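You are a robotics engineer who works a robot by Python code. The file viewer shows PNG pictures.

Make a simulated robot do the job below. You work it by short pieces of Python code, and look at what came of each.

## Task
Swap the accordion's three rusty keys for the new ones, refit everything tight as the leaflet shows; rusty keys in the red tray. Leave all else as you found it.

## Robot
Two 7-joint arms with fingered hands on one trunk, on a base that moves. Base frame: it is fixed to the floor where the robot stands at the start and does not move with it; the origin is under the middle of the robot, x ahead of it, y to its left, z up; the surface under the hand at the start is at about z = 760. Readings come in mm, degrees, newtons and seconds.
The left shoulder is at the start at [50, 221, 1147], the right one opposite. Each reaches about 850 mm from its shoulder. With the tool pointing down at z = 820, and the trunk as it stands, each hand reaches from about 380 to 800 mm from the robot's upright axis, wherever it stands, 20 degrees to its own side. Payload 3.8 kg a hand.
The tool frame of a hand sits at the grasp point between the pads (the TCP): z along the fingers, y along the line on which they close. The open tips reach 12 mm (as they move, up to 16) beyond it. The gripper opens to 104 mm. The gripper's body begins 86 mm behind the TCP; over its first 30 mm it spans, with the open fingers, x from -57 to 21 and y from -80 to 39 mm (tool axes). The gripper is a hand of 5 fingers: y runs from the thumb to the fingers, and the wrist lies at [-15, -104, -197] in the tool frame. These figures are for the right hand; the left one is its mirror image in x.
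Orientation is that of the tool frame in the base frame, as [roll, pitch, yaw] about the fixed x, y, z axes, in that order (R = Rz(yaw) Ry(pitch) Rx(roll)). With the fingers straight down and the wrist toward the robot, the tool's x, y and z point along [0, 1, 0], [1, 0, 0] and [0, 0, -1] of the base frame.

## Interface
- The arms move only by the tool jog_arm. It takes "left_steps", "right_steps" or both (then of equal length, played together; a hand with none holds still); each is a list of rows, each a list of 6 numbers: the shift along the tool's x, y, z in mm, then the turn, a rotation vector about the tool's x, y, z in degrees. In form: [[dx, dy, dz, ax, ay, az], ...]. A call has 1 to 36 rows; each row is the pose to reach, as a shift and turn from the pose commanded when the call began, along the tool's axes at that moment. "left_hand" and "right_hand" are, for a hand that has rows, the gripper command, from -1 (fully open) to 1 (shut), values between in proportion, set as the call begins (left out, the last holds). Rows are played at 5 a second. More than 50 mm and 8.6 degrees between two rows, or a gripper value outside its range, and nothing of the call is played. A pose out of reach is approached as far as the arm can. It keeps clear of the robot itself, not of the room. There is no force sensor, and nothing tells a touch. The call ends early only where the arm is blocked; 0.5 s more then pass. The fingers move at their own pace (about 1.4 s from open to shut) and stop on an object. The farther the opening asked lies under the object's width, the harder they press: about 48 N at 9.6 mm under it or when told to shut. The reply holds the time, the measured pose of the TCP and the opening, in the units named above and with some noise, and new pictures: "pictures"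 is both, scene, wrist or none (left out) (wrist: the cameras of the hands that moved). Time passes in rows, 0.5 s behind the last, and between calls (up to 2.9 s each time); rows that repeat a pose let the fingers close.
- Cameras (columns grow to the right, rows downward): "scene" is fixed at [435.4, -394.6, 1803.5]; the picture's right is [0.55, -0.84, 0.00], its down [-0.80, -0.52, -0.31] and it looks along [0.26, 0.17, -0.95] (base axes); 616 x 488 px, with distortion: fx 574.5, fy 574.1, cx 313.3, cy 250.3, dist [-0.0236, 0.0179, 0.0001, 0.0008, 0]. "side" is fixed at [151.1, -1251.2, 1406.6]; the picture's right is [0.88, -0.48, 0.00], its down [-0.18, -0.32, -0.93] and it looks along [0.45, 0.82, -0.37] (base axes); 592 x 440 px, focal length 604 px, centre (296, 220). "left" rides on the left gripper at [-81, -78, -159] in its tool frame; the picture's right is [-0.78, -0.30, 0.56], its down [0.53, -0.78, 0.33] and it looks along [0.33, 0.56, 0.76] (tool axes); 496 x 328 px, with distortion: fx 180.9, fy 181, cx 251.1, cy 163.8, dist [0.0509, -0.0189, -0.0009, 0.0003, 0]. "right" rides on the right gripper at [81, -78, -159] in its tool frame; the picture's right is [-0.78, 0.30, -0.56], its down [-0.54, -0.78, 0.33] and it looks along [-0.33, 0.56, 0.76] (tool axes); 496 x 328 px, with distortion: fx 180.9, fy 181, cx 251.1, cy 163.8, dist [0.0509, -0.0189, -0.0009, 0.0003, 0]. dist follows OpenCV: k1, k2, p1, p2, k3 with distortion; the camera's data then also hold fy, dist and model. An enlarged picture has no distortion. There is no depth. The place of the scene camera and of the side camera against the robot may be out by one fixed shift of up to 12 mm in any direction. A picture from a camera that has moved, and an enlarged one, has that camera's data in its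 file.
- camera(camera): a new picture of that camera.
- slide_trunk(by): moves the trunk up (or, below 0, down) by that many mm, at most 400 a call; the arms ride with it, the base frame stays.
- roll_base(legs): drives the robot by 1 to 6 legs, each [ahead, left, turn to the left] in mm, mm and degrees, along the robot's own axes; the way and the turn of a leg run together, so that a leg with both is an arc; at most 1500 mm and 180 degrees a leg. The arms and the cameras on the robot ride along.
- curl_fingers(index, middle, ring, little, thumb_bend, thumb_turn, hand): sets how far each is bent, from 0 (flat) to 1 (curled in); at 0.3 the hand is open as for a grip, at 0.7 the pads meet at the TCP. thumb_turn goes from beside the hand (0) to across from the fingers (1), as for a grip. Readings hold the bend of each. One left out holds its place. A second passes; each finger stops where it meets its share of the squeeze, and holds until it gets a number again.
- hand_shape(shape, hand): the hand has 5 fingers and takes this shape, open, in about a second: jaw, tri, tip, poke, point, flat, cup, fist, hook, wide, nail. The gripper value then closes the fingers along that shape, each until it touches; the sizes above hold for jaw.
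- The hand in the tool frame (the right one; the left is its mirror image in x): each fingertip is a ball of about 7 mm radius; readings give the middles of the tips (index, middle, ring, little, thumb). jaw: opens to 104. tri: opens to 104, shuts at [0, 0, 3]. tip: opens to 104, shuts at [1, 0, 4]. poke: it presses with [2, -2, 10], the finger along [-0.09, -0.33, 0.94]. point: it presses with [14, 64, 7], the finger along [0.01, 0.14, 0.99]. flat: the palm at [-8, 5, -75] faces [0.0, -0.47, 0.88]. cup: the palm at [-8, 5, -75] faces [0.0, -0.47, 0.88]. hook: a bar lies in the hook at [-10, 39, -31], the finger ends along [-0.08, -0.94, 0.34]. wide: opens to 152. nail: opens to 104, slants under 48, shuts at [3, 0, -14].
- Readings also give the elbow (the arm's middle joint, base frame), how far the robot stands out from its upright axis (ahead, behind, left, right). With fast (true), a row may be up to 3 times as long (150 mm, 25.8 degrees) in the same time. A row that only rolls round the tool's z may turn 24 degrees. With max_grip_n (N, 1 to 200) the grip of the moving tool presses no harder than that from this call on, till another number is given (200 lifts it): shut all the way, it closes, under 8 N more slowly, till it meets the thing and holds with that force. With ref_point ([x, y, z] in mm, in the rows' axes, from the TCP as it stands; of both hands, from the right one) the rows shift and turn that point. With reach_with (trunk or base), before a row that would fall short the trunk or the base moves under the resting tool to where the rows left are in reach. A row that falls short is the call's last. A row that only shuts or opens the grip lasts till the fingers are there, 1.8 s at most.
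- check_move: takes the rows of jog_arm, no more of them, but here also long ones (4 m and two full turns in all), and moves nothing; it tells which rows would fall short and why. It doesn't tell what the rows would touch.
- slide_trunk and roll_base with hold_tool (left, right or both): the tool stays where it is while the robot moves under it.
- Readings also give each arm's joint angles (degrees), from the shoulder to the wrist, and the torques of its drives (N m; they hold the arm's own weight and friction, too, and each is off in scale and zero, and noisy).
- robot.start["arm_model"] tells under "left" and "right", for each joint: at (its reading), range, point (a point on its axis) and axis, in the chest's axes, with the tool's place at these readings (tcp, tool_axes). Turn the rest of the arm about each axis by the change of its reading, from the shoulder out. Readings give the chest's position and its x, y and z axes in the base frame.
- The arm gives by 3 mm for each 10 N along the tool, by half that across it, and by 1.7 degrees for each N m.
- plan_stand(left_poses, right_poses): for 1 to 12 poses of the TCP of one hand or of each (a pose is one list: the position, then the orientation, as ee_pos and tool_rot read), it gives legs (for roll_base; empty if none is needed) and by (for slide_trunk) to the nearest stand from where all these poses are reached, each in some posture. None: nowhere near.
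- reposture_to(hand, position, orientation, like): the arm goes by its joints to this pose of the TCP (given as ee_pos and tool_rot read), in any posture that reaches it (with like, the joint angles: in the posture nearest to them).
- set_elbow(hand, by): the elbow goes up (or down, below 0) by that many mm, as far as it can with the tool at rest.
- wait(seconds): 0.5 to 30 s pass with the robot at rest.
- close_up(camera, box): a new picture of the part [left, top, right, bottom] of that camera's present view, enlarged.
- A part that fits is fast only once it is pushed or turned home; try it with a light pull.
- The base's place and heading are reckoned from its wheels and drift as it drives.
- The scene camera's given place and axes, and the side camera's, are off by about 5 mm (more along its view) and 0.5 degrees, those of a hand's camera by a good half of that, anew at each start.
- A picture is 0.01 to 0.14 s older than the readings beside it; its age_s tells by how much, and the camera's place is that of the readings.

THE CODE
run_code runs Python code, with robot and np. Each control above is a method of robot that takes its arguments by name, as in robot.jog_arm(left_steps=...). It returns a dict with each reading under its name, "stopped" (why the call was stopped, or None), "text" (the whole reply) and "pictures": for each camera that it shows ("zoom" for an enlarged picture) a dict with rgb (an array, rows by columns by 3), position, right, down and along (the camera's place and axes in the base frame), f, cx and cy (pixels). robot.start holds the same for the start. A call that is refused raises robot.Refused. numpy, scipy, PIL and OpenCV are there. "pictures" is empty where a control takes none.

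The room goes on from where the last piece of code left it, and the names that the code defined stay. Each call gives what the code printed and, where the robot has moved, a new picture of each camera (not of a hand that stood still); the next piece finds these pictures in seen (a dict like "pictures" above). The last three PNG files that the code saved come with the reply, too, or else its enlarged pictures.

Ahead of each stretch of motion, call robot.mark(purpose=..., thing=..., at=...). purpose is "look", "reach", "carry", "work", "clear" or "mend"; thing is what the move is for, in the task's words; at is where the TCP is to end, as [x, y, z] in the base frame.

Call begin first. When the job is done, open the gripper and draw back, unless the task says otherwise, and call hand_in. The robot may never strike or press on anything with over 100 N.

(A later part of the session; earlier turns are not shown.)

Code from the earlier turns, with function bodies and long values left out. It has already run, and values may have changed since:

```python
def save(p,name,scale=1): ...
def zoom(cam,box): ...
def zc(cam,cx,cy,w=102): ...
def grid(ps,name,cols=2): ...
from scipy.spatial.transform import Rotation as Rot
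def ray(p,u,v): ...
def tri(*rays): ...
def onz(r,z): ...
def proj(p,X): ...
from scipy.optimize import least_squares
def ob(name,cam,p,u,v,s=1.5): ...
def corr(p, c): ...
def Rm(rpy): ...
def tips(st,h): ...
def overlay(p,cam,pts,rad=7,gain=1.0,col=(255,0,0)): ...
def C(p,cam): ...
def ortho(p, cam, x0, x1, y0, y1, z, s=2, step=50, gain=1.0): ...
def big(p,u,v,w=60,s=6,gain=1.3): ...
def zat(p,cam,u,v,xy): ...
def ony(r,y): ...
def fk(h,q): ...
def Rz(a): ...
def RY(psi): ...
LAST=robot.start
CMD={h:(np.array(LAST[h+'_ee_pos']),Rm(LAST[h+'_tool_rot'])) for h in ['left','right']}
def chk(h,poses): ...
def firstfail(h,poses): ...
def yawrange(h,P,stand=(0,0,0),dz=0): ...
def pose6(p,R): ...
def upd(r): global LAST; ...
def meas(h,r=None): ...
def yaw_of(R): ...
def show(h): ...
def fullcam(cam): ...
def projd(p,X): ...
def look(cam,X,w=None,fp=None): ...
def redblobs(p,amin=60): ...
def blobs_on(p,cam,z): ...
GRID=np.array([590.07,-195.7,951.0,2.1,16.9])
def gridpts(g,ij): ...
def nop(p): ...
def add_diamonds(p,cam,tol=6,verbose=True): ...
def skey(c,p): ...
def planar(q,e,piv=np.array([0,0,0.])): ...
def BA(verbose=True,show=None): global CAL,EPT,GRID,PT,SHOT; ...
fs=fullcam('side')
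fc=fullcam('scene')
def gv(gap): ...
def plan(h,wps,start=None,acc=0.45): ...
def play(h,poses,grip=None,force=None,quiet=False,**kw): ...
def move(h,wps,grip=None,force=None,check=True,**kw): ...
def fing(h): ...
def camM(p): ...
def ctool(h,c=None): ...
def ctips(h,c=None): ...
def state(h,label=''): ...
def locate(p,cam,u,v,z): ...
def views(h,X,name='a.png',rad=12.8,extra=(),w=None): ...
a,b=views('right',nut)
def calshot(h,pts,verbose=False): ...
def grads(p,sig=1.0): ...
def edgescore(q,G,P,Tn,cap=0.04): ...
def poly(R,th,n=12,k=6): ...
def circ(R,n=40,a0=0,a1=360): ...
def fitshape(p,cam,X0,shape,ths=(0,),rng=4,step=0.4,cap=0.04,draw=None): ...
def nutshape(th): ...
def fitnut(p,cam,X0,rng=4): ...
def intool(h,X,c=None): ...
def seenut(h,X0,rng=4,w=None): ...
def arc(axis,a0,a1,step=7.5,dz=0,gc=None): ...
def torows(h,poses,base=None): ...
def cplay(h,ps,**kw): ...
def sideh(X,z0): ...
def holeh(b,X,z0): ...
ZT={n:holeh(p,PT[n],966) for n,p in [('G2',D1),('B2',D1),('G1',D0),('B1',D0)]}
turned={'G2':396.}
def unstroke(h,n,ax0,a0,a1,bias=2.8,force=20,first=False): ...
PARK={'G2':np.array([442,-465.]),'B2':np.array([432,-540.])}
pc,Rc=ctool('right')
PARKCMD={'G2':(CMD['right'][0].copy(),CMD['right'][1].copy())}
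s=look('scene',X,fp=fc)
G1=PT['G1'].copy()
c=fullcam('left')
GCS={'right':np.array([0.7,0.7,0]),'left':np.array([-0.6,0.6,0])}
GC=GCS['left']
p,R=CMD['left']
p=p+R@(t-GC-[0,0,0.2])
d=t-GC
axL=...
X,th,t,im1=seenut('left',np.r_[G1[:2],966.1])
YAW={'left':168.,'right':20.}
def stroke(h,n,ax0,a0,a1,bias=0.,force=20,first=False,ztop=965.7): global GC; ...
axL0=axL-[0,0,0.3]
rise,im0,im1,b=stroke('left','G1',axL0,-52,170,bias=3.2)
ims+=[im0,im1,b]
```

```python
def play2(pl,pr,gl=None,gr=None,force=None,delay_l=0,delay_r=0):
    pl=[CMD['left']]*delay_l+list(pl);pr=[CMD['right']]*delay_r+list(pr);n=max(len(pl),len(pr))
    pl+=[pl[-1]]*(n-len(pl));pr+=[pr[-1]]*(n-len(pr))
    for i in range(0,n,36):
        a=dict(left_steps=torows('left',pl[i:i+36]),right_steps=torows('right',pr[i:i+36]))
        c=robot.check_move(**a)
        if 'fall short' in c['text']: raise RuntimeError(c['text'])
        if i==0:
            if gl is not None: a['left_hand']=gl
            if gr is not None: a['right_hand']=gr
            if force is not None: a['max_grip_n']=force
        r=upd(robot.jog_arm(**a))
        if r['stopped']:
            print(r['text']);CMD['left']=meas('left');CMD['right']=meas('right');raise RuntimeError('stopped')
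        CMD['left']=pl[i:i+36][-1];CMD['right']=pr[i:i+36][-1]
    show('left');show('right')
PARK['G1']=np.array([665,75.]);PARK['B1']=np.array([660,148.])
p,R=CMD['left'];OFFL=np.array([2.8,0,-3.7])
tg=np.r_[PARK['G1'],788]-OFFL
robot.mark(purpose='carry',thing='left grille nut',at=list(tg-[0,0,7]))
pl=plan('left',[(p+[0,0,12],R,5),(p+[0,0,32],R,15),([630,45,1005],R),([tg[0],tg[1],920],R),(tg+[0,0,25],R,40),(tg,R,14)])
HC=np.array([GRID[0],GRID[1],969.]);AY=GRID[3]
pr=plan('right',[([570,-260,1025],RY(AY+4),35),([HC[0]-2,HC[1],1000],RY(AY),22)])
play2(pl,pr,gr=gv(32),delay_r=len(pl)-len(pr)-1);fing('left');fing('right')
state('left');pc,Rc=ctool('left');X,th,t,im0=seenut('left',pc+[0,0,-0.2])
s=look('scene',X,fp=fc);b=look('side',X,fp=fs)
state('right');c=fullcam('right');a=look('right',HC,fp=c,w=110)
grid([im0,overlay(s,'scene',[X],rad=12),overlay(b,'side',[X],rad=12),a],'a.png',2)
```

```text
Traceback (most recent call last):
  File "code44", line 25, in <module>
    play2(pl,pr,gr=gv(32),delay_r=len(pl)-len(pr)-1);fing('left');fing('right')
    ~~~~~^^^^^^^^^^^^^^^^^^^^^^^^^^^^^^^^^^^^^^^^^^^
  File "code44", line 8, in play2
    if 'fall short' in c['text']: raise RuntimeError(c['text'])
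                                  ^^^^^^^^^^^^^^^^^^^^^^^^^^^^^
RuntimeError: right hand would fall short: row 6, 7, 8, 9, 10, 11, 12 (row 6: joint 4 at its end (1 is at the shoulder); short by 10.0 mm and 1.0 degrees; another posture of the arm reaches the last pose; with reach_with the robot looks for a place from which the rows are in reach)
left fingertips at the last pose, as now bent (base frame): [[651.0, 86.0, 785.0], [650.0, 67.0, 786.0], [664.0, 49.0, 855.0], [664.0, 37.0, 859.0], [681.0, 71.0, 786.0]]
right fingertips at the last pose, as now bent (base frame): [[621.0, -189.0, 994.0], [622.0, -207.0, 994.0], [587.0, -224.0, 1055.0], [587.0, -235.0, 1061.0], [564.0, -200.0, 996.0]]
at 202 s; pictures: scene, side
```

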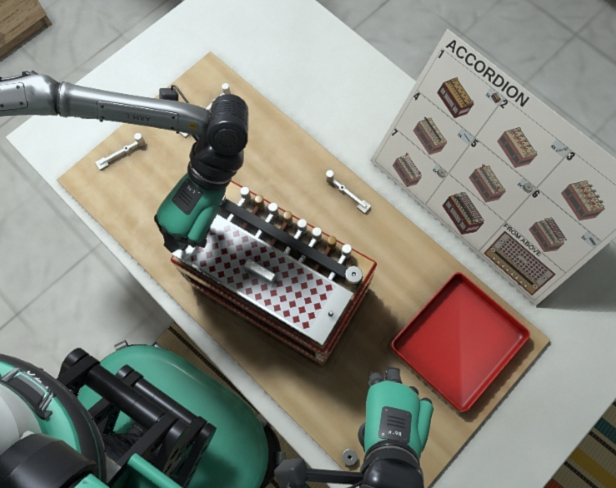

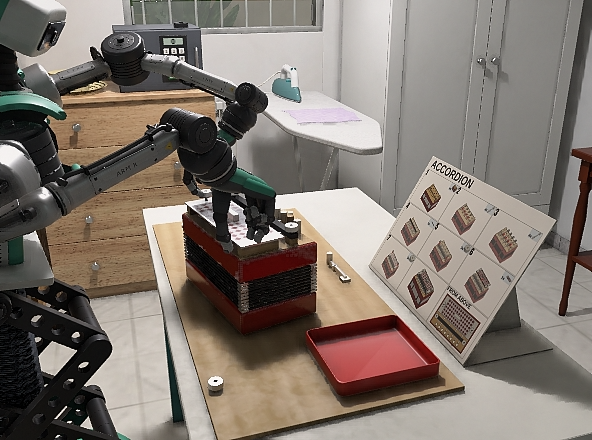

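```python
pr=plan('right',[([590,-375,1025],RY(12)),([607,-280,1020],RY(AY+3)),([HC[0]-2,HC[1],1000],RY(AY),28)])
play2(pl,pr,gr=gv(32),delay_r=max(0,len(pl)-len(pr)-1));fing('left');fing('right')
state('left');pc,Rc=ctool('left');X,th,t,im0=seenut('left',pc+[0,0,-0.2])
s=look('scene',X,fp=fc);b=look('side',X,fp=fs)
state('right');c=fullcam('right');a=look('right',HC,fp=c,w=110)
grid([im0,overlay(s,'scene',[X],rad=12),overlay(b,'side',[X],rad=12),a],'a.png',2)
```

```text
left pos [663.6  73.8 788.7] yaw 169.80 err [ 1.4 -1.2 -3. ] [ 0.   0.  -0.2] gap 14.1 stopped None t 205.4
right pos [ 593.1 -198.7  999.4] yaw 2.50 err [ 2.05 -1.19 -0.6 ] [-0.2   0.09  0.22] gap 32.9 stopped None t 205.4
left tri tips [[-7.8, 14.5, 3.4], [9.4, 12.7, 2.6], [25.2, -4.6, -66.3], [37.0, -6.2, -69.8], [1.3, -17.2, 3.4]] bend [0.64, 0.66, 1.0, 1.0, 0.63, 1.0] elbow [522.1, 193.5, 1121.6] q [97.2, 13.9, -123.6, 55.4, -53.9, 96.3, 23.5] tau [17.22, 0.29, 4.93, -2.43, 0.36, 0.73, -0.05]
right tri tips [[9.0, 22.3, 4.1], [-8.6, 23.0, 4.2], [-24.7, -7.5, -54.6], [-36.0, -8.1, -61.9], [-0.1, -24.2, 3.1]] bend [0.58, 0.58, 0.95, 0.96, 0.57, 1.0] elbow [406.1, -529.6, 1163.9] q [104.5, 59.6, -86.5, 136.9, 63.7, -84.6, 75.5] tau [8.61, -0.14, 6.1, -1.27, -0.78, 0.22, -0.01]
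 cam-TCP [666.61  75.65 788.03] yaw 170.05 | cam-cmd [ 4.41  0.65 -3.67] [ 0.03 -0.12  0.05] | read-cmd [ 1.4 -1.2 -3. ] gap 14.1
nut [666.31  75.67 787.83] facet 11.5 score 0.40 in tool [0.04 0.3  0.2 ]
 cam-TCP [ 593.56 -197.76  997.98] yaw 2.46 | cam-cmd [ 2.51 -0.26 -2.02] [-0.29  0.07  0.19] | read-cmd [ 2.05 -1.19 -0.6 ] gap 32.9
at 205 s; pictures: scene, right, left, side, a.png
```

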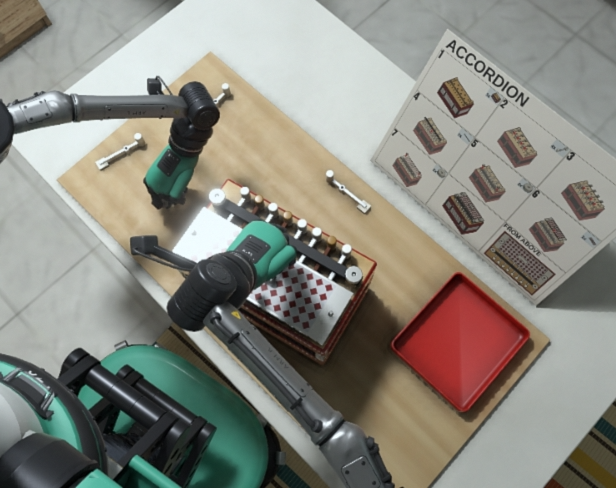

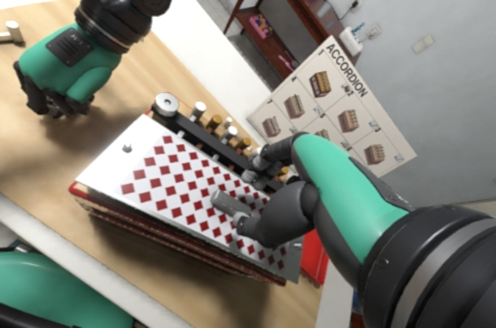

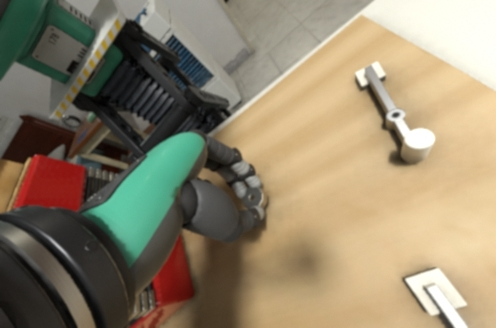

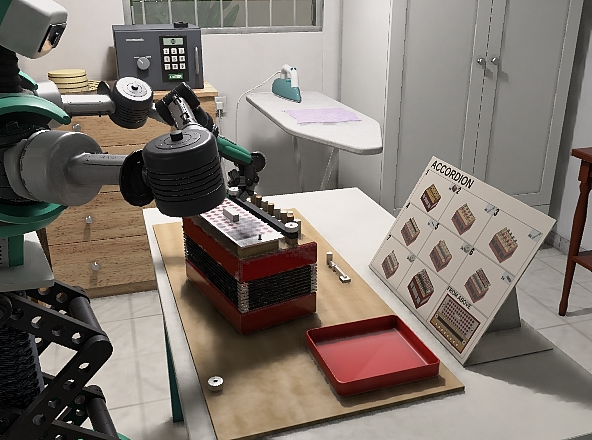

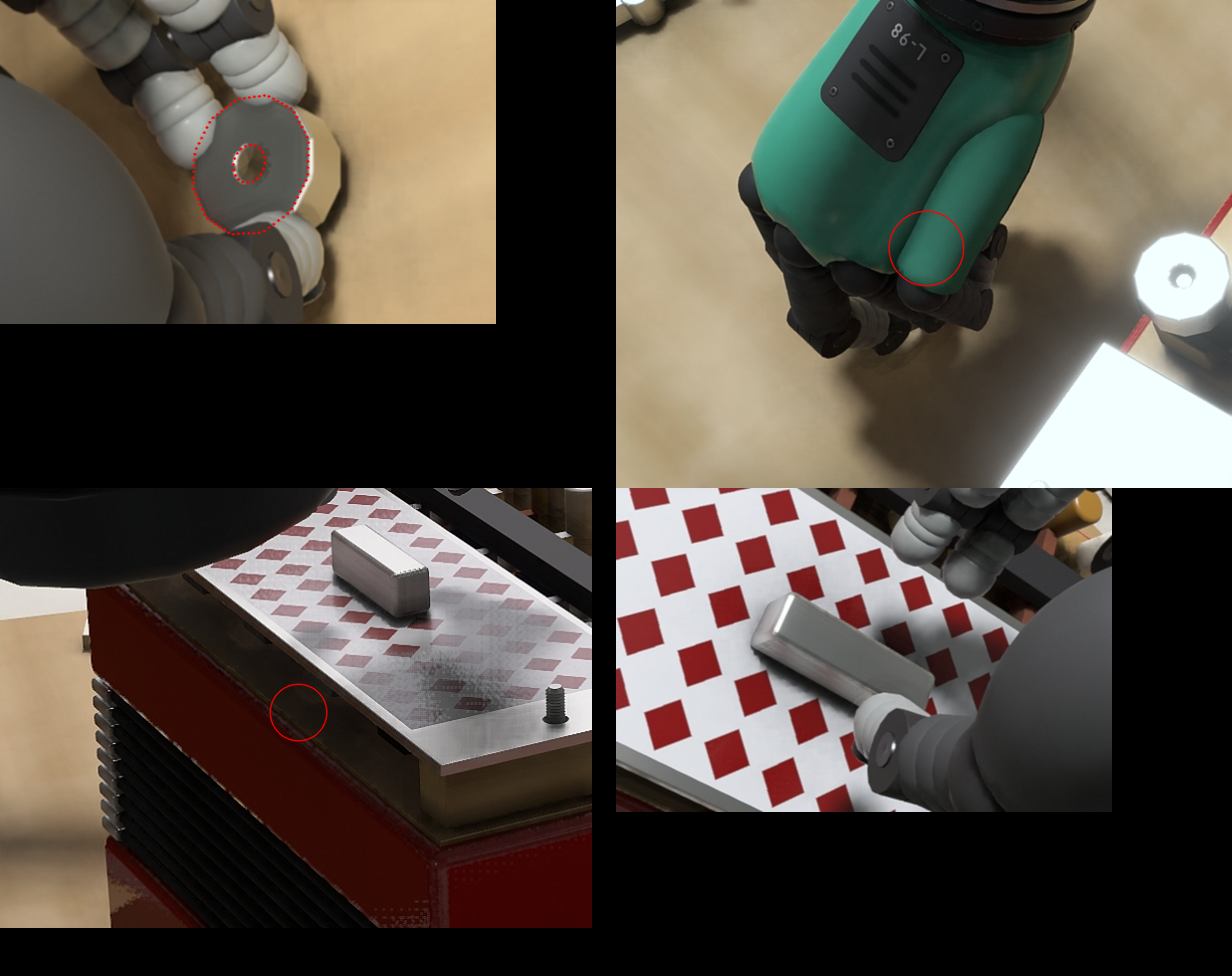

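```python
def grillepose(cam,pose0,cells=((-1.3,3),(1.3,3),(0,5),(-1.5,0.5),(-1.5,-2)),tol=6,free6=True,verbose=True):
    """pose0=(centre,R); returns fitted centre, R (in the camera's stated frame)"""
    c=fullcam(cam);X0,Rg=pose0;data=[]
    for ij in cells:
        p=look(cam,X0+Rg@np.r_[np.array(ij)*GRID[4],0],fp=c);q=C(p,cam)
        for cc,a,e,u in blobs_on(p,cam,X0[2]):
            if not(62<a<110 and e<1.15): continue
            w=(Rg.T@(cc-X0))[:2]/GRID[4];k=np.round(w)
            if abs(k[0])<=2 and abs(k[1])<=6 and np.linalg.norm(w-k)*GRID[4]<tol: data.append((q,np.r_[k*GRID[4],0],u))
    def f(x):
        R=Rot.from_rotvec(np.radians(x[3:6])).as_matrix()@Rg
        r=np.concatenate([proj(q,X0+x[:3]+R@P)-u for q,P,u in data])/0.5
        return np.r_[r,x[2]/(20 if free6 else .01),x[3:5]/(10 if free6 else .01)]
    s=least_squares(f,np.zeros(6),loss='soft_l1');x=s.x;R=Rot.from_rotvec(np.radians(x[3:6])).as_matrix()@Rg
    sd=np.sqrt(np.diag(np.linalg.inv(s.jac.T@s.jac)))
    if verbose: print(cam,'grille',len(data),'pts centre',X0+x[:3],'rpy',Rot.from_matrix(R).as_euler('xyz',degrees=True),'sd',sd,'rms px %.2f'%(0.5*np.sqrt((s.fun[:-3]**2).mean())))
    return X0+x[:3],R
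GHOME=(GRID[:3].copy(),Rz(GRID[3]))
g=grillepose('right',GHOME);print('in tool',intool('right',g[0]))
c=fullcam('left');KA=look('left',(PT['Ab']+PT['Ah'])/2,fp=c);KA2=look('left',[635,243,775],fp=c);KB=look('left',[785,148,775],fp=c)
grid([KA,KA2,KB],'a.png',3)
```

```text
right grille 51 pts centre [ 592.07 -197.25  951.11] rpy [-0.08  0.34  2.13] sd [0.04 0.02 0.08 0.09 0.12 0.03] rms px 0.28
in tool [ 0.81 -1.4  46.87]
at 205 s; pictures: a.png
```

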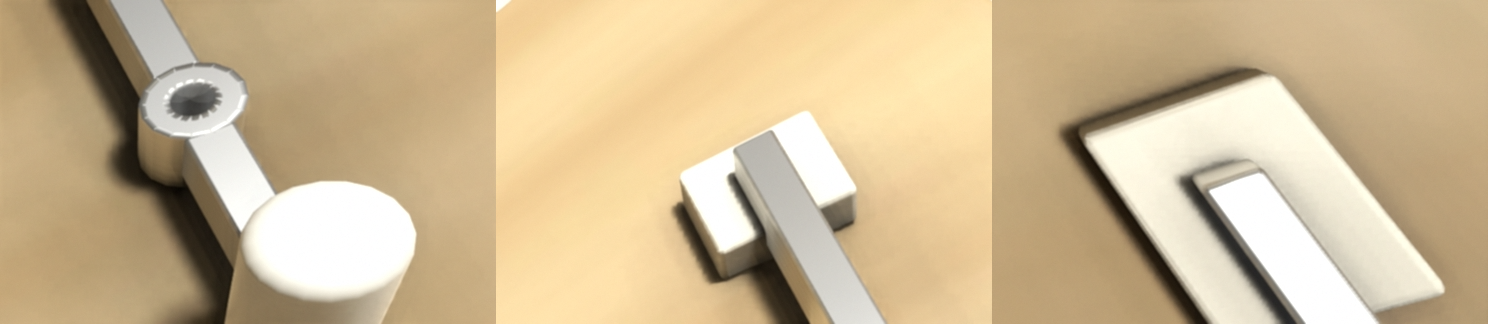

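```python
p,R=CMD['left'];pl=plan('left',[(p+[0,0,-8.2],R,3)])
p,R=CMD['right'];q=p+R@[0.5,-1.4,31.9];pr=plan('right',[(q+[0,0,10],RY(AY-0.25),12),(q,RY(AY-0.25),6)])
play2(pl,pr);state('left');state('right')
robot.mark(purpose='clear',thing='left grille nut',at=[665,60,1010])
play('left',[CMD['left']],grip=gv(36),quiet=True)
pc,Rc=ctool('left');X,th,t,im0=seenut('left',np.r_[pc[:2],780.5]);PT['pG1']=X.copy()
PARKCMD['G1']=(CMD['left'][0].copy(),CMD['left'][1].copy())
g=grillepose('right',GHOME);print('in tool',intool('right',g[0]))
a,b=views('right',HC,extra=[im0])
```

```text
left pos [664.7  73.1 783.1] yaw 169.90 err [ 2.5 -1.9 -0.4] [ 0.   0.  -0.1] gap 14.1 stopped None t 206.7
right pos [ 592.3 -199.4  966.8] yaw 2.10 err [ 2.67 -2.34 -1.3 ] [-0.4   0.09  0.07] gap 32.9 stopped None t 206.7
 cam-TCP [665.81  75.53 781.3 ] yaw 170.15 | cam-cmd [ 3.61  0.53 -2.2 ] [ 0.11 -0.09  0.15] | read-cmd [ 2.5 -1.9 -0.4] gap 14.1
 cam-TCP [ 592.79 -198.73  965.96] yaw 2.03 | cam-cmd [ 3.16 -1.67 -2.14] [-0.35 -0.01  0.01] | read-cmd [ 2.67 -2.34 -1.3 ] gap 32.9
nut [664.63  73.51 780.5 ] facet 12.9 score 0.46 in tool [ 1.02  0.23 -0.69]
right grille 38 pts centre [ 592.41 -198.44  952.18] rpy [-0.16  0.26  2.12] sd [0.05 0.02 0.08 0.07 0.11 0.03] rms px 0.34
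in tool [ 0.33 -0.79 14.  ]
at 208 s; pictures: scene, right, left, side, a.png
```

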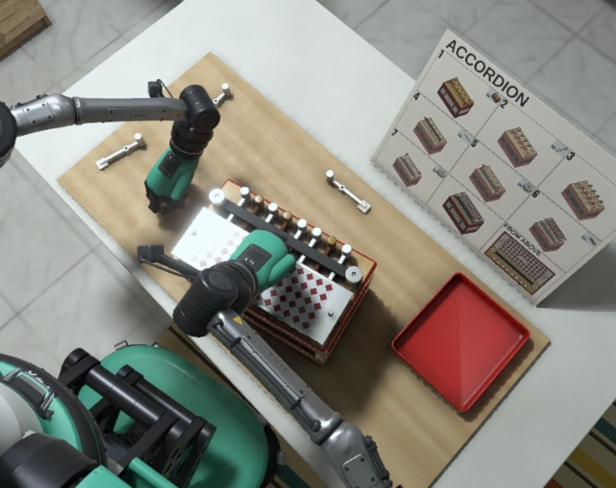

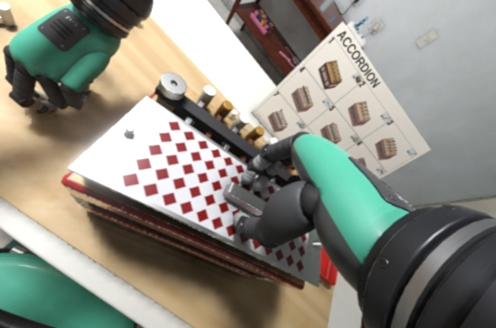

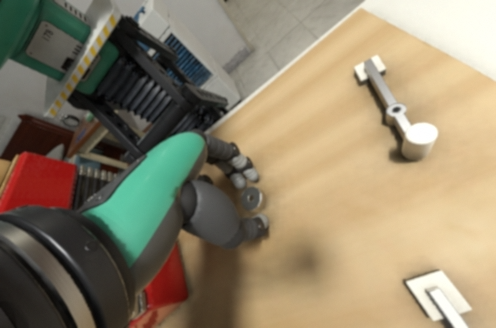

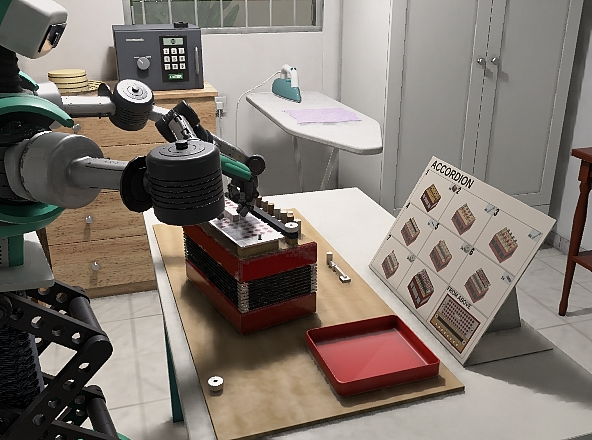

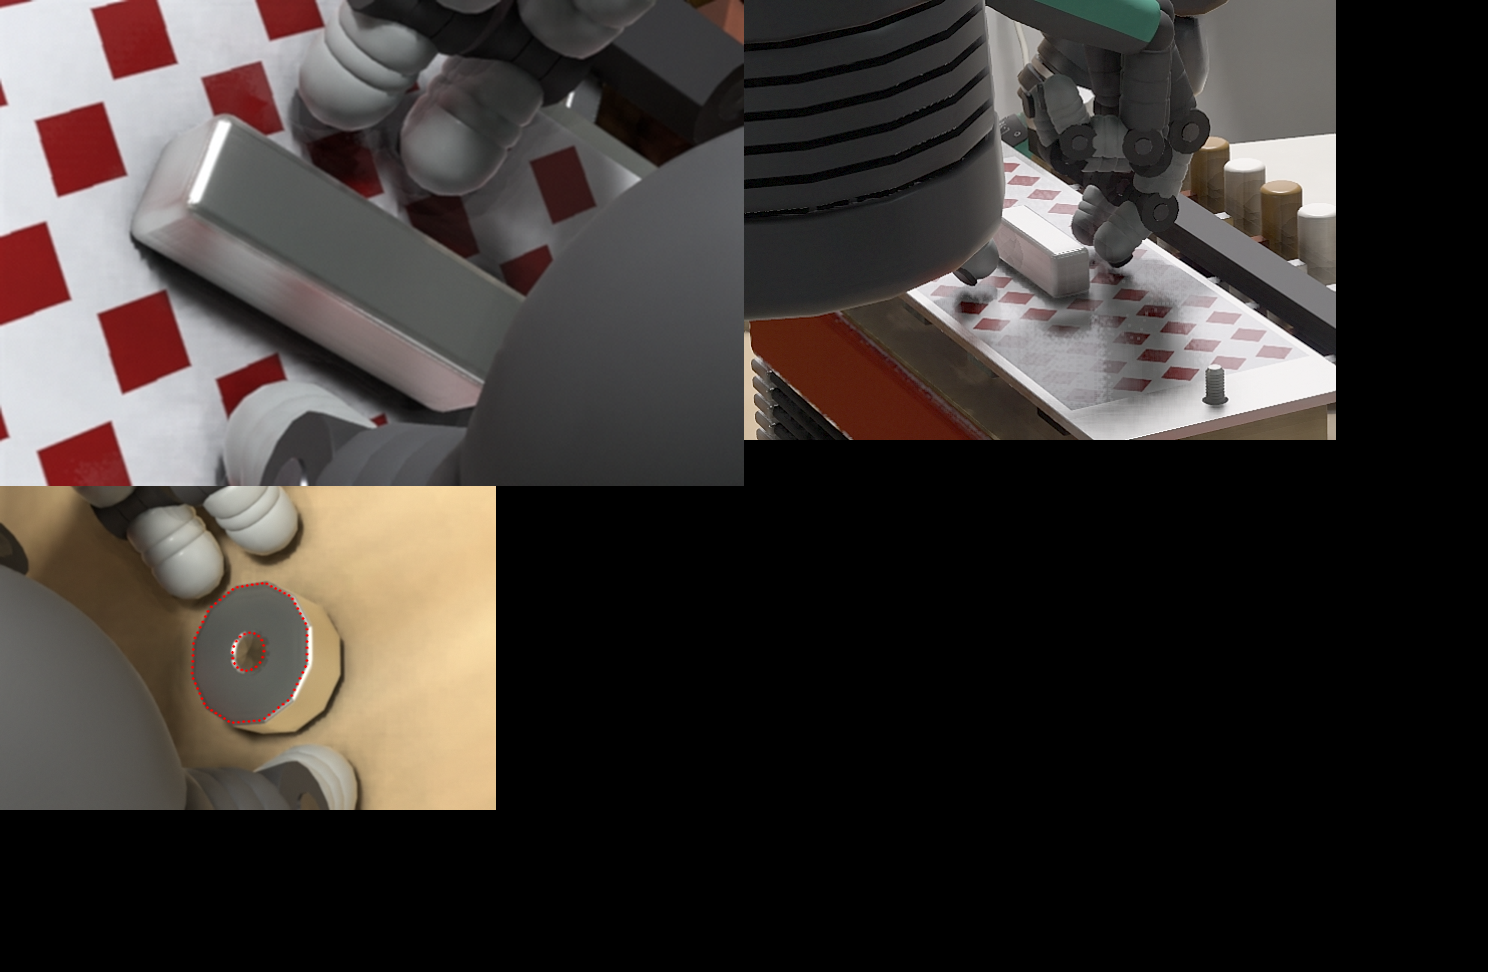

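```python
robot.mark(purpose='carry',thing='grille',at=[528,-505,786])
p,R=CMD['right']
play('right',[(p+R@[0,-0.6,0],R)],grip=1.0,force=25,quiet=True)
play('right',[CMD['right']],quiet=True) if LAST['right_finger_gap']>16 else None
fing('right');state('right');GRIP_G=(CMD['right'][0].copy(),CMD['right'][1].copy())
g=grillepose('right',GHOME);print('in tool',intool('right',g[0]))
p,R=CMD['right']
move('right',[(p+[0,0,14],R,4),(p+[0,0,26],R,8)],check=False);state('right');fing('right')
g=grillepose('right',(GHOME[0]+[0,0,25],GHOME[1]));print('in tool',intool('right',g[0]))
grid([look('side',[597,-300,965],fp=fs),look('side',[588,-72,965],fp=fs),look('right',[588,-72,965])],'a.png',3)
```

```text
right tri tips [[7.4, 11.2, 4.4], [-8.9, 11.0, 3.2], [-25.1, -8.0, -57.8], [-35.7, -7.7, -63.9], [0.6, -12.2, 2.1]] bend [0.67, 0.67, 0.97, 0.97, 0.65, 1.0] elbow [405.0, -529.8, 1152.2] q [100.5, 59.9, -89.3, 138.1, 57.3, -82.8, 78.0] tau [8.93, -0.39, 6.3, -0.42, -0.89, 0.17, 0.08]
 cam-TCP [ 592.3  -198.9   965.55] yaw 2.02 | cam-cmd [ 3.27 -1.82 -2.55] [-0.37  0.02 -0.  ] | read-cmd [ 2.77 -2.42 -1.8 ] gap 11.0
right grille 42 pts centre [ 591.74 -198.48  952.04] rpy [-0.18  0.21  2.11] sd [0.04 0.02 0.06 0.06 0.1  0.03] rms px 0.25
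in tool [ 0.52 -0.54 13.51]
right pos [ 590.9 -198.8  992.1] yaw 2.00 err [ 1.87 -1.72 -2.  ] [-0.3   0.09 -0.03] gap 8.8 stopped None t 211.7
 cam-TCP [ 591.06 -198.85  990.85] yaw 2.10 | cam-cmd [ 2.03 -1.76 -3.25] [-0.39  0.11  0.07] | read-cmd [ 1.87 -1.72 -2.  ] gap 8.8
right tri tips [[7.4, 11.2, 4.4], [-10.4, 10.7, 3.0], [-25.8, -5.1, -65.2], [-37.3, -6.2, -70.7], [0.6, -12.2, 2.1]] bend [0.67, 0.68, 1.0, 1.0, 0.65, 1.0] elbow [408.4, -529.7, 1157.4] q [102.8, 59.7, -86.1, 137.5, 62.1, -85.0, 76.4] tau [9.86, -0.04, 6.93, -0.95, -0.86, 0.19, 0.02]
right grille 43 pts centre [ 590.46 -198.75  977.37] rpy [-0.14  2.28  1.46] sd [0.04 0.02 0.06 0.06 0.09 0.03] rms px 0.38
in tool [ 0.21 -0.56 13.49]
at 212 s; pictures: scene, right, side, a.png
```

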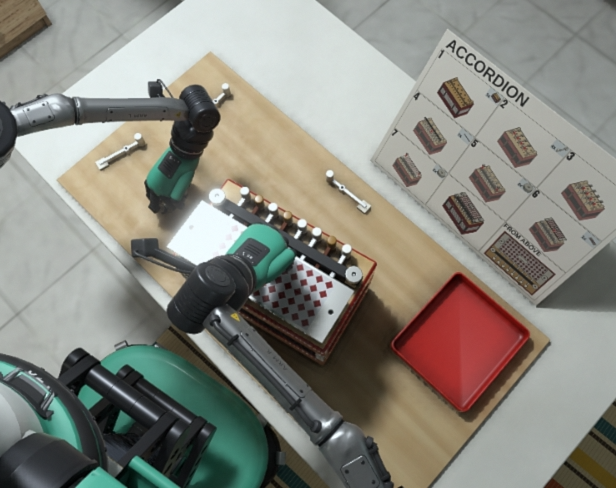

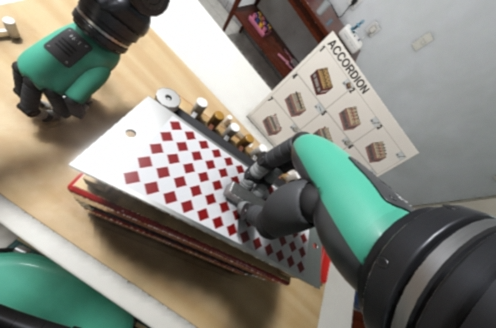

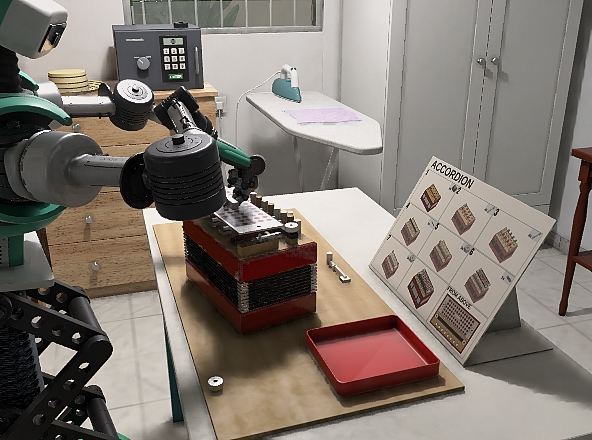

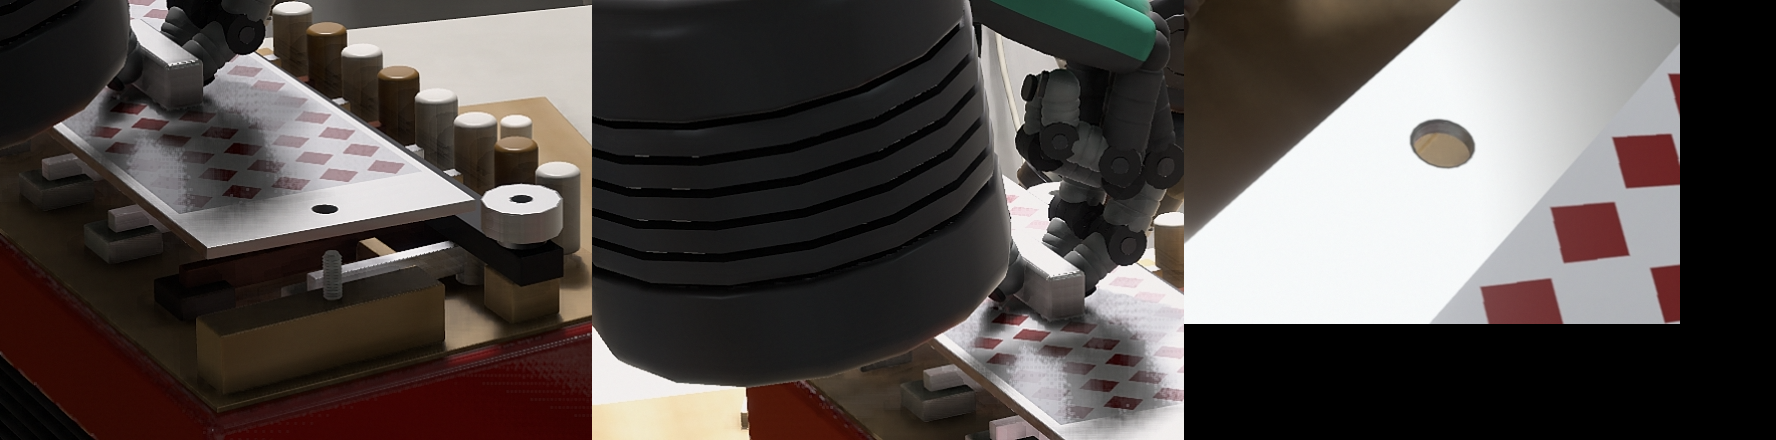

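```python
p,R=CMD['right'];PARK['grille']=np.array([530,-505.]);tg=np.r_[PARK['grille']-[2,-1],791]
pr=plan('right',[(p+[3,-8,14],R,12),([607,-280,1012],R,30),([592,-400,1012],R,36),([545,-495,1005],R,30),([tg[0],tg[1],960],R,30),(tg+[0,0,22],R,34),(tg,R,11)])
p,R=CMD['left'];B1=PT['B1'].copy()
axB1=axL0+np.r_[B1[:2]-G1[:2],0.3]
GC=GCS['left']
pl=plan('left',[(p+[0,0,25],R,14),(p+[0,-5,150],RY(140),40,8.3),([660,30,1010],RY(85),40,8.3),([axB1[0],-40,1015],RY(0),40,8.3),(axB1+[0,0,26]-RY(-52)@GC,RY(-52),30,8.3)])
print(len(pl),len(pr))
play2(pl,pr,gl=gv(36));YAW['left']=-52.
state('right');state('left');fing('right')
pc,Rc=ctool('right');g=grillepose('right',(pc+[0,0,-13.5],Rz(1.5)));print('in tool',intool('right',g[0]))
X,th,t,im0=seenut('left',np.r_[B1[:2],965.8],rng=5)
grid([look('side',[530,-600,770],fp=fs,w=160),im0],'a.png',2)
```

```text
30 20
left pos [655.5 -70.6 993.4] yaw -51.70 err [ 2.68 -1.57 -2.92] [ 0.04 -0.22  0.3 ] gap 35.2 stopped None t 218.8
right pos [ 530.9 -506.4  790.2] yaw 2.10 err [ 2.9 -2.4 -0.8] [-0.3   0.09  0.07] gap 8.8 stopped None t 218.8
 cam-TCP [ 532.04 -505.83  790.64] yaw 2.18 | cam-cmd [ 4.04 -1.83 -0.36] [-0.42  0.01  0.16] | read-cmd [ 2.9 -2.4 -0.8] gap 8.8
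 cam-TCP [655.06 -68.69 991.07] yaw -51.47 | cam-cmd [ 2.24  0.34 -5.25] [-0.13 -0.2   0.53] | read-cmd [ 2.68 -1.57 -2.92] gap 35.2
right tri tips [[7.2, 11.0, 4.1], [-10.4, 10.7, 3.0], [-25.9, -5.7, -66.1], [-37.3, -6.2, -70.7], [-2.3, -12.0, 2.5]] bend [0.68, 0.68, 1.0, 1.0, 0.66, 1.0] elbow [148.9, -569.5, 1131.6] q [97.7, 112.0, -119.9, 123.4, 56.3, -30.4, 24.4] tau [2.12, 0.38, 6.79, 1.98, -0.26, 0.9, 0.09]
right grille 45 pts centre [ 531.48 -506.82  777.02] rpy [-0.15  1.93  3.3 ] sd [0.03 0.02 0.06 0.06 0.09 0.03] rms px 0.26
in tool [-0.87 -0.59 13.62]
nut [655.21 -69.4  965.8 ] facet 2.8 score 0.58 in tool [-0.35  0.55 25.27]
at 219 s; pictures: scene, right, left, side, a.png
```

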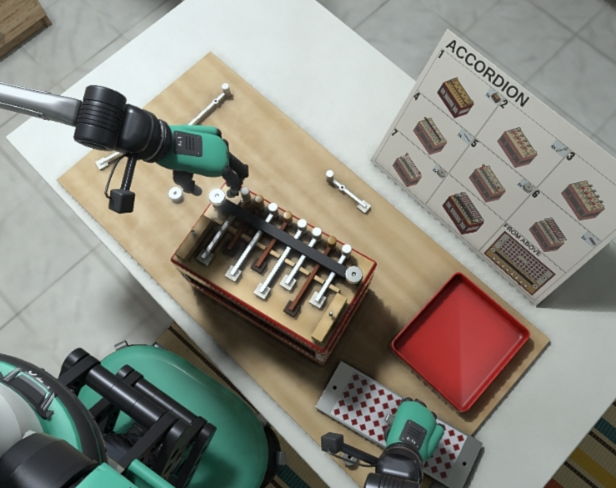

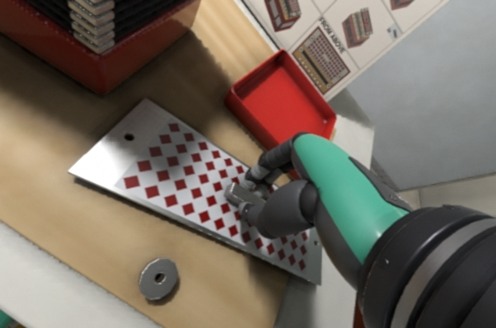

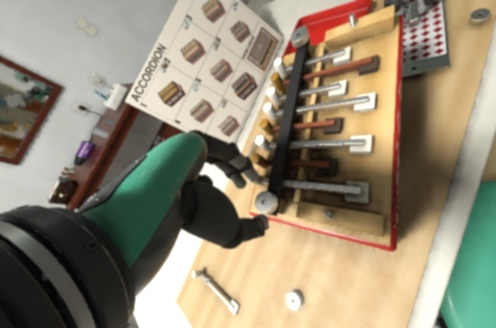

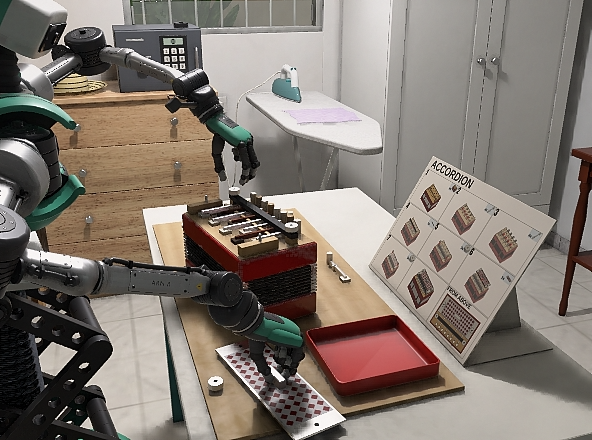

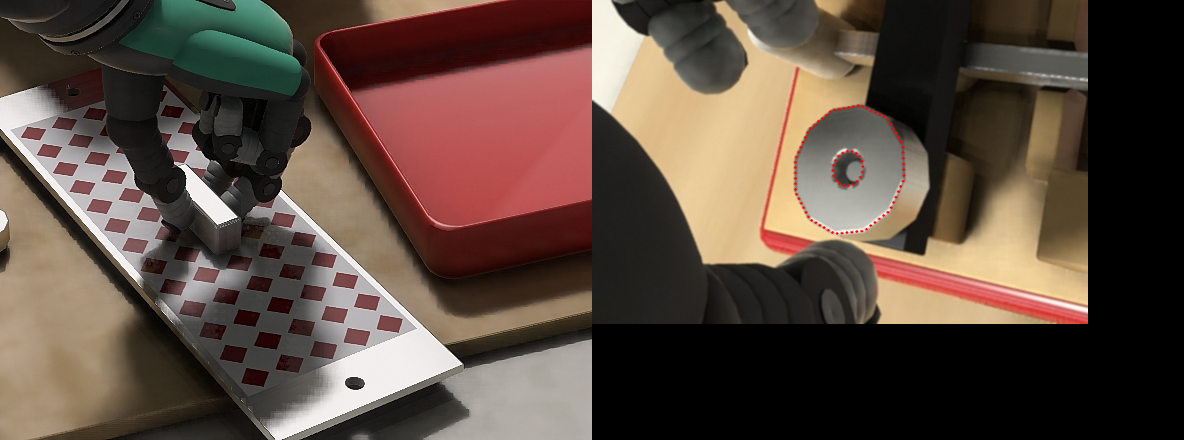

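```python
p,R=CMD['right'];pr=plan('right',[(p+[0,0,-8.6],R,3)])
p,R=CMD['left'];q=p+R@(t-GC-[0,0,-0.0]);q[2]+=0.6
pl=plan('left',[(q+[0,0,9],R,10),(q,R,6)]);axB1=q+R@GC
play2(pl,pr);state('right')
robot.mark(purpose='clear',thing='grille',at=[560,-480,1020])
play('right',[CMD['right']],grip=gv(36),quiet=True);PARKCMD['grille']=(CMD['right'][0].copy(),CMD['right'][1].copy())
pc,Rc=ctool('right');g=grillepose('right',(pc+[0,0,-13.5],Rz(3)));print('in tool',intool('right',g[0]));GPARK=g
X,th,t,im0=seenut('left',np.r_[B1[:2],965.8]);state('left')
b=look('side',B1,fp=fs)
grid([im0,overlay(b,'side',ctips('left')[[0,1,4]],gain=1.4)],'a.png',2)
grid([look('scene',[600,y,945],fp=fc) for y in [-130,-260]]+[look('scene',[660,y,945],fp=fc) for y in [-160,-260]],'b.png')
```

```text
left pos [653.7 -69.3 968.9] yaw -52.10 err [ 0.72 -0.46 -2.75] [-0.08 -0.06 -0.1 ] gap 35.2 stopped None t 220.1
right pos [ 530.6 -506.5  786.1] yaw 2.00 err [ 2.6 -2.5  3.7] [-0.39 -0.21 -0.03] gap 9.2 stopped None t 220.1
 cam-TCP [ 531.39 -504.5   785.01] yaw 2.06 | cam-cmd [ 3.39 -0.5   2.61] [-0.42 -0.25  0.03] | read-cmd [ 2.6 -2.5  3.7] gap 9.2
right grille 35 pts centre [ 531.72 -506.91  772.77] rpy [-0.22  0.23  3.29] sd [0.05 0.02 0.08 0.06 0.11 0.03] rms px 0.26
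in tool [-2.16 -0.43 12.6 ]
nut [654.8  -69.95 965.8 ] facet 2.7 score 0.54 in tool [0.05 2.56 2.28]
 cam-TCP [653.18 -67.96 968.07] yaw -51.88 | cam-cmd [ 0.19  0.88 -3.57] [-0.19 -0.09  0.12] | read-cmd [ 0.42 -0.26 -2.25] gap 35.2
at 222 s; pictures: scene, right, left, side, a.png, b.png
```

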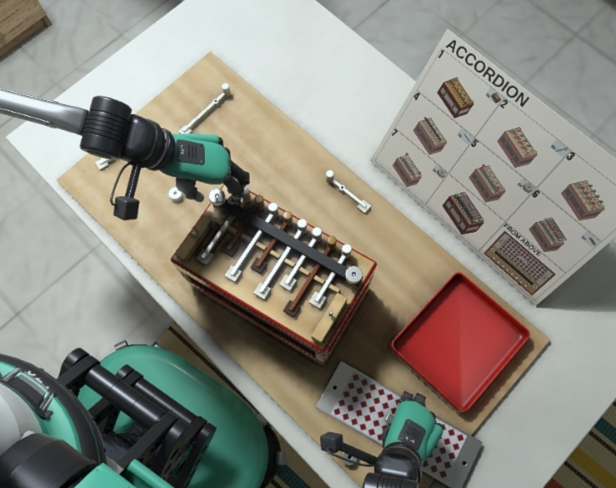

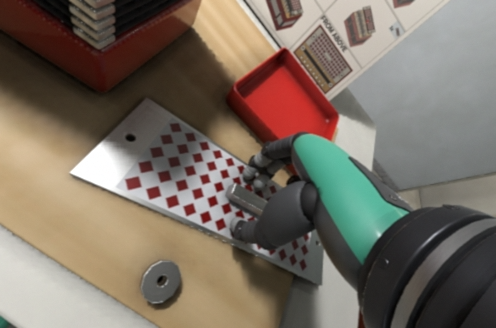

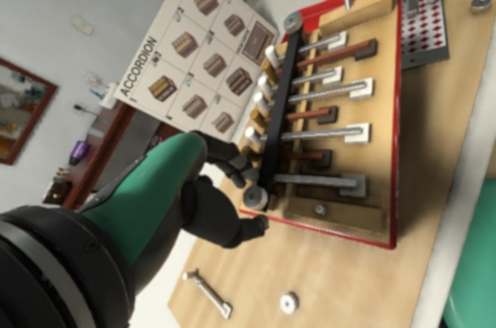

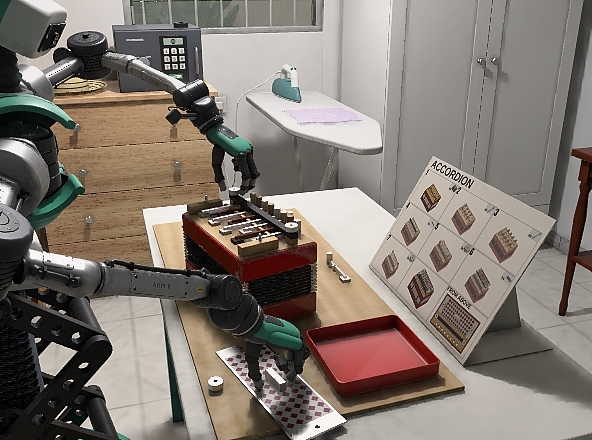

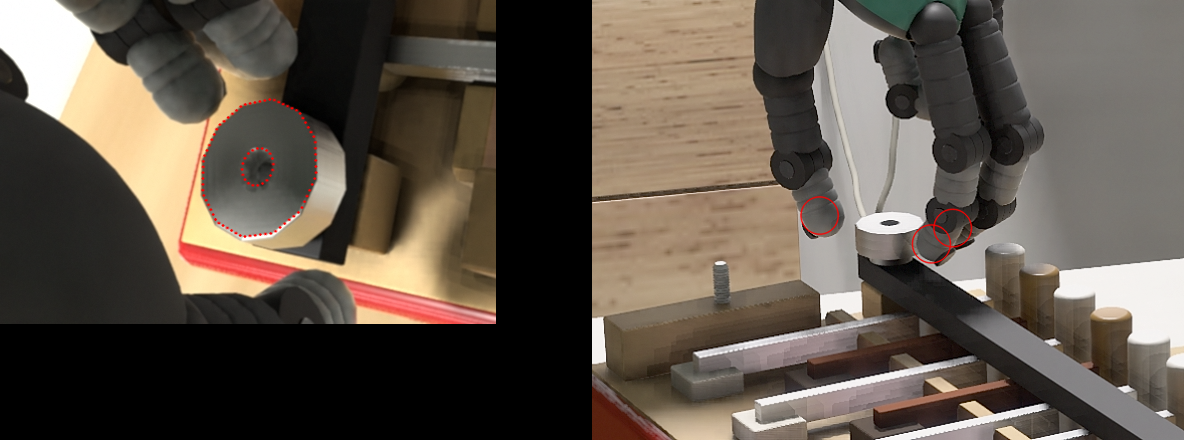

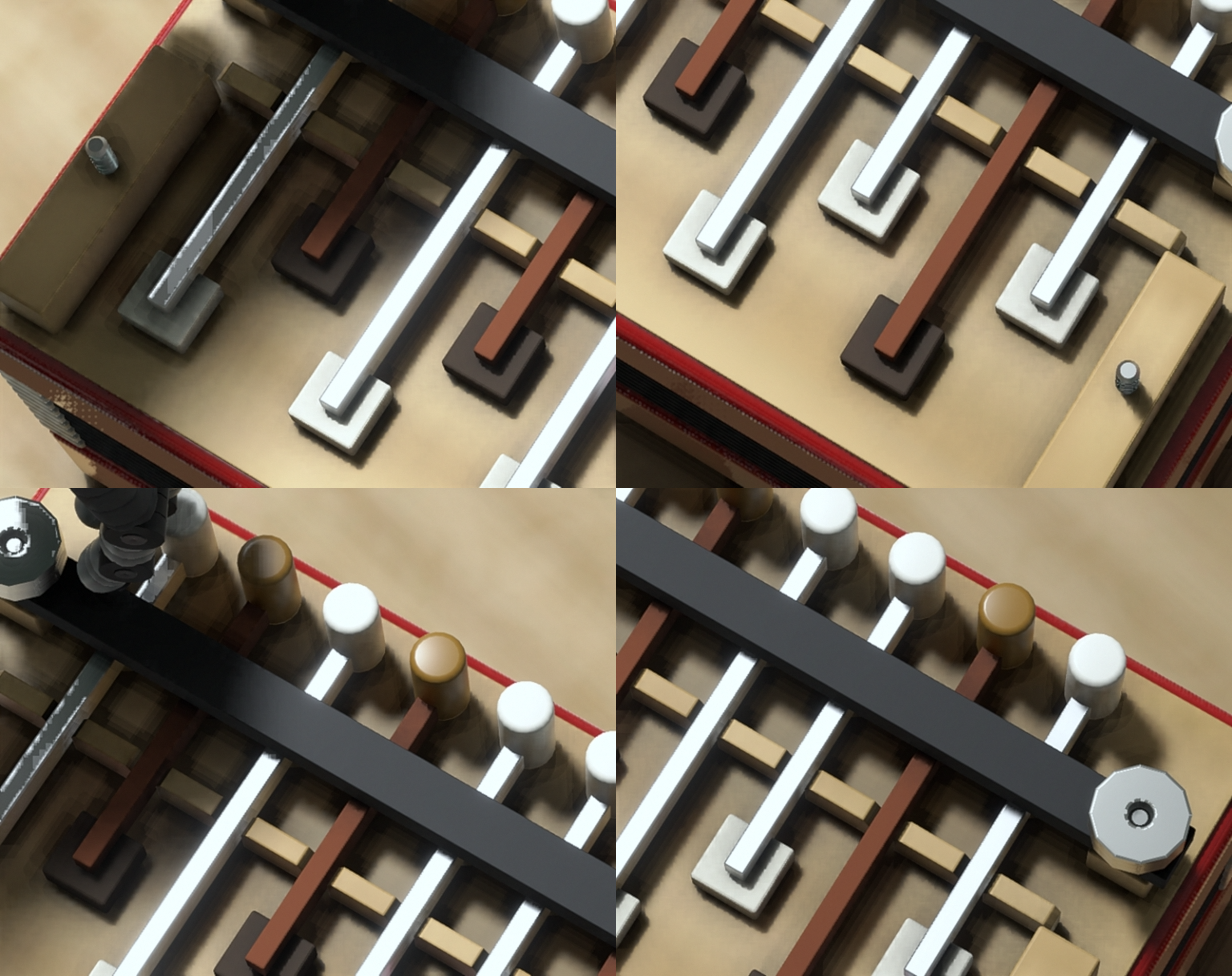

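```python
GAP=36
import inspect
def stroke(h,n,ax0,a0,a1,bias=0.,force=20,first=False,ztop=965.7):
    """one regrip and turn; a1>a0 loosens, a1<a0 tightens"""
    global GC
    GC=GCS[h];rise=turned[n]/360;ax=ax0+[0,0,rise];z=CMD[h][0][2]
    if not first:
        play(h,[CMD[h]],grip=gv(GAP),quiet=True)
        cplay(h,arc(np.r_[ax[:2],z],YAW[h],a0,step=14,dz=ax[2]-z),quiet=True);YAW[h]=a0
    X,th,t,im0=seenut(h,np.r_[PT[n][:2],ztop+rise])
    z0=holeh(look('side',PT[n],fp=fs),PT[n],966+rise)
    if z0 is not None: print('   before: rise %.2f expected %.2f'%(z0-ZT[n],rise))
    if np.linalg.norm((t-GC)[:2])>3: raise RuntimeError('off centre')
    play(h,[CMD[h]],grip=1.0,force=force,quiet=True)
    ps=arc(ax,a0,a1,step=7.6,dz=(a1-a0)/360)
    if bias:
        for k,w in zip([-4,-3,-2,-1],[.3,.6,.9,1]): ps[k]=(ps[k][0]+[0,0,bias*w],ps[k][1])
    cplay(h,ps,quiet=True);turned[n]+=a1-a0;YAW[h]=a1
    b=look('side',PT[n],fp=fs);zz=holeh(b,PT[n],966+turned[n]/360+bias*.7)
    X,th,t,im1=seenut(h,np.r_[PT[n][:2],ztop+turned[n]/360])
    print(n,'turned',turned[n],'rise',None if zz is None else round(zz-ZT[n],2),'expected',round(turned[n]/360,2),'gap',LAST[h+'_finger_gap'],'elbow',LAST[h+'_elbow'])
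    return (None if zz is None else zz-ZT[n]),im0,im1,b
robot.mark(purpose='work',thing='left bar nut',at=[656,-69,966])
axB1=axL0+np.r_[B1[:2]-G1[:2],0.3];turned['B1']=0.
p,R=CMD['left'];play('left',[(p+R@[0.3,1.3,1.3],R)],quiet=True)
ims=[]
rise,im0,im1,b=stroke('left','B1',axB1,-52,202,first=True,ztop=965.9);ims+=[im0,im1,b]
rise,im0,im1,b=stroke('left','B1',axB1,-52,202,ztop=965.9);ims+=[im0,im1,b]
grid(ims[-6:],'a.png',3)
```

```text
nut [652.67 -68.42 965.9 ] facet 3.1 score 0.53 in tool [-0.74  0.16 -0.62]
   before: rise -0.01 expected 0.00
nut [656.52 -68.98 966.61] facet 12.2 score 0.39 in tool [-0.4   0.34  0.94]
B1 turned 254.0 rise 0.84 expected 0.71 gap 11.7 elbow [525.8, 166.0, 1189.9]
nut [655.09 -69.84 966.61] facet 12.3 score 0.50 in tool [-0.7   0.83  0.43]
   before: rise 0.59 expected 0.71
nut [656.37 -69.14 967.31] facet 14.9 score 0.42 in tool [ 0.32  1.13 -0.24]
B1 turned 508.0 rise None expected 1.41 gap 17.7 elbow [526.5, 165.3, 1187.8]
at 246 s; pictures: scene, right, left, side, a.png
```

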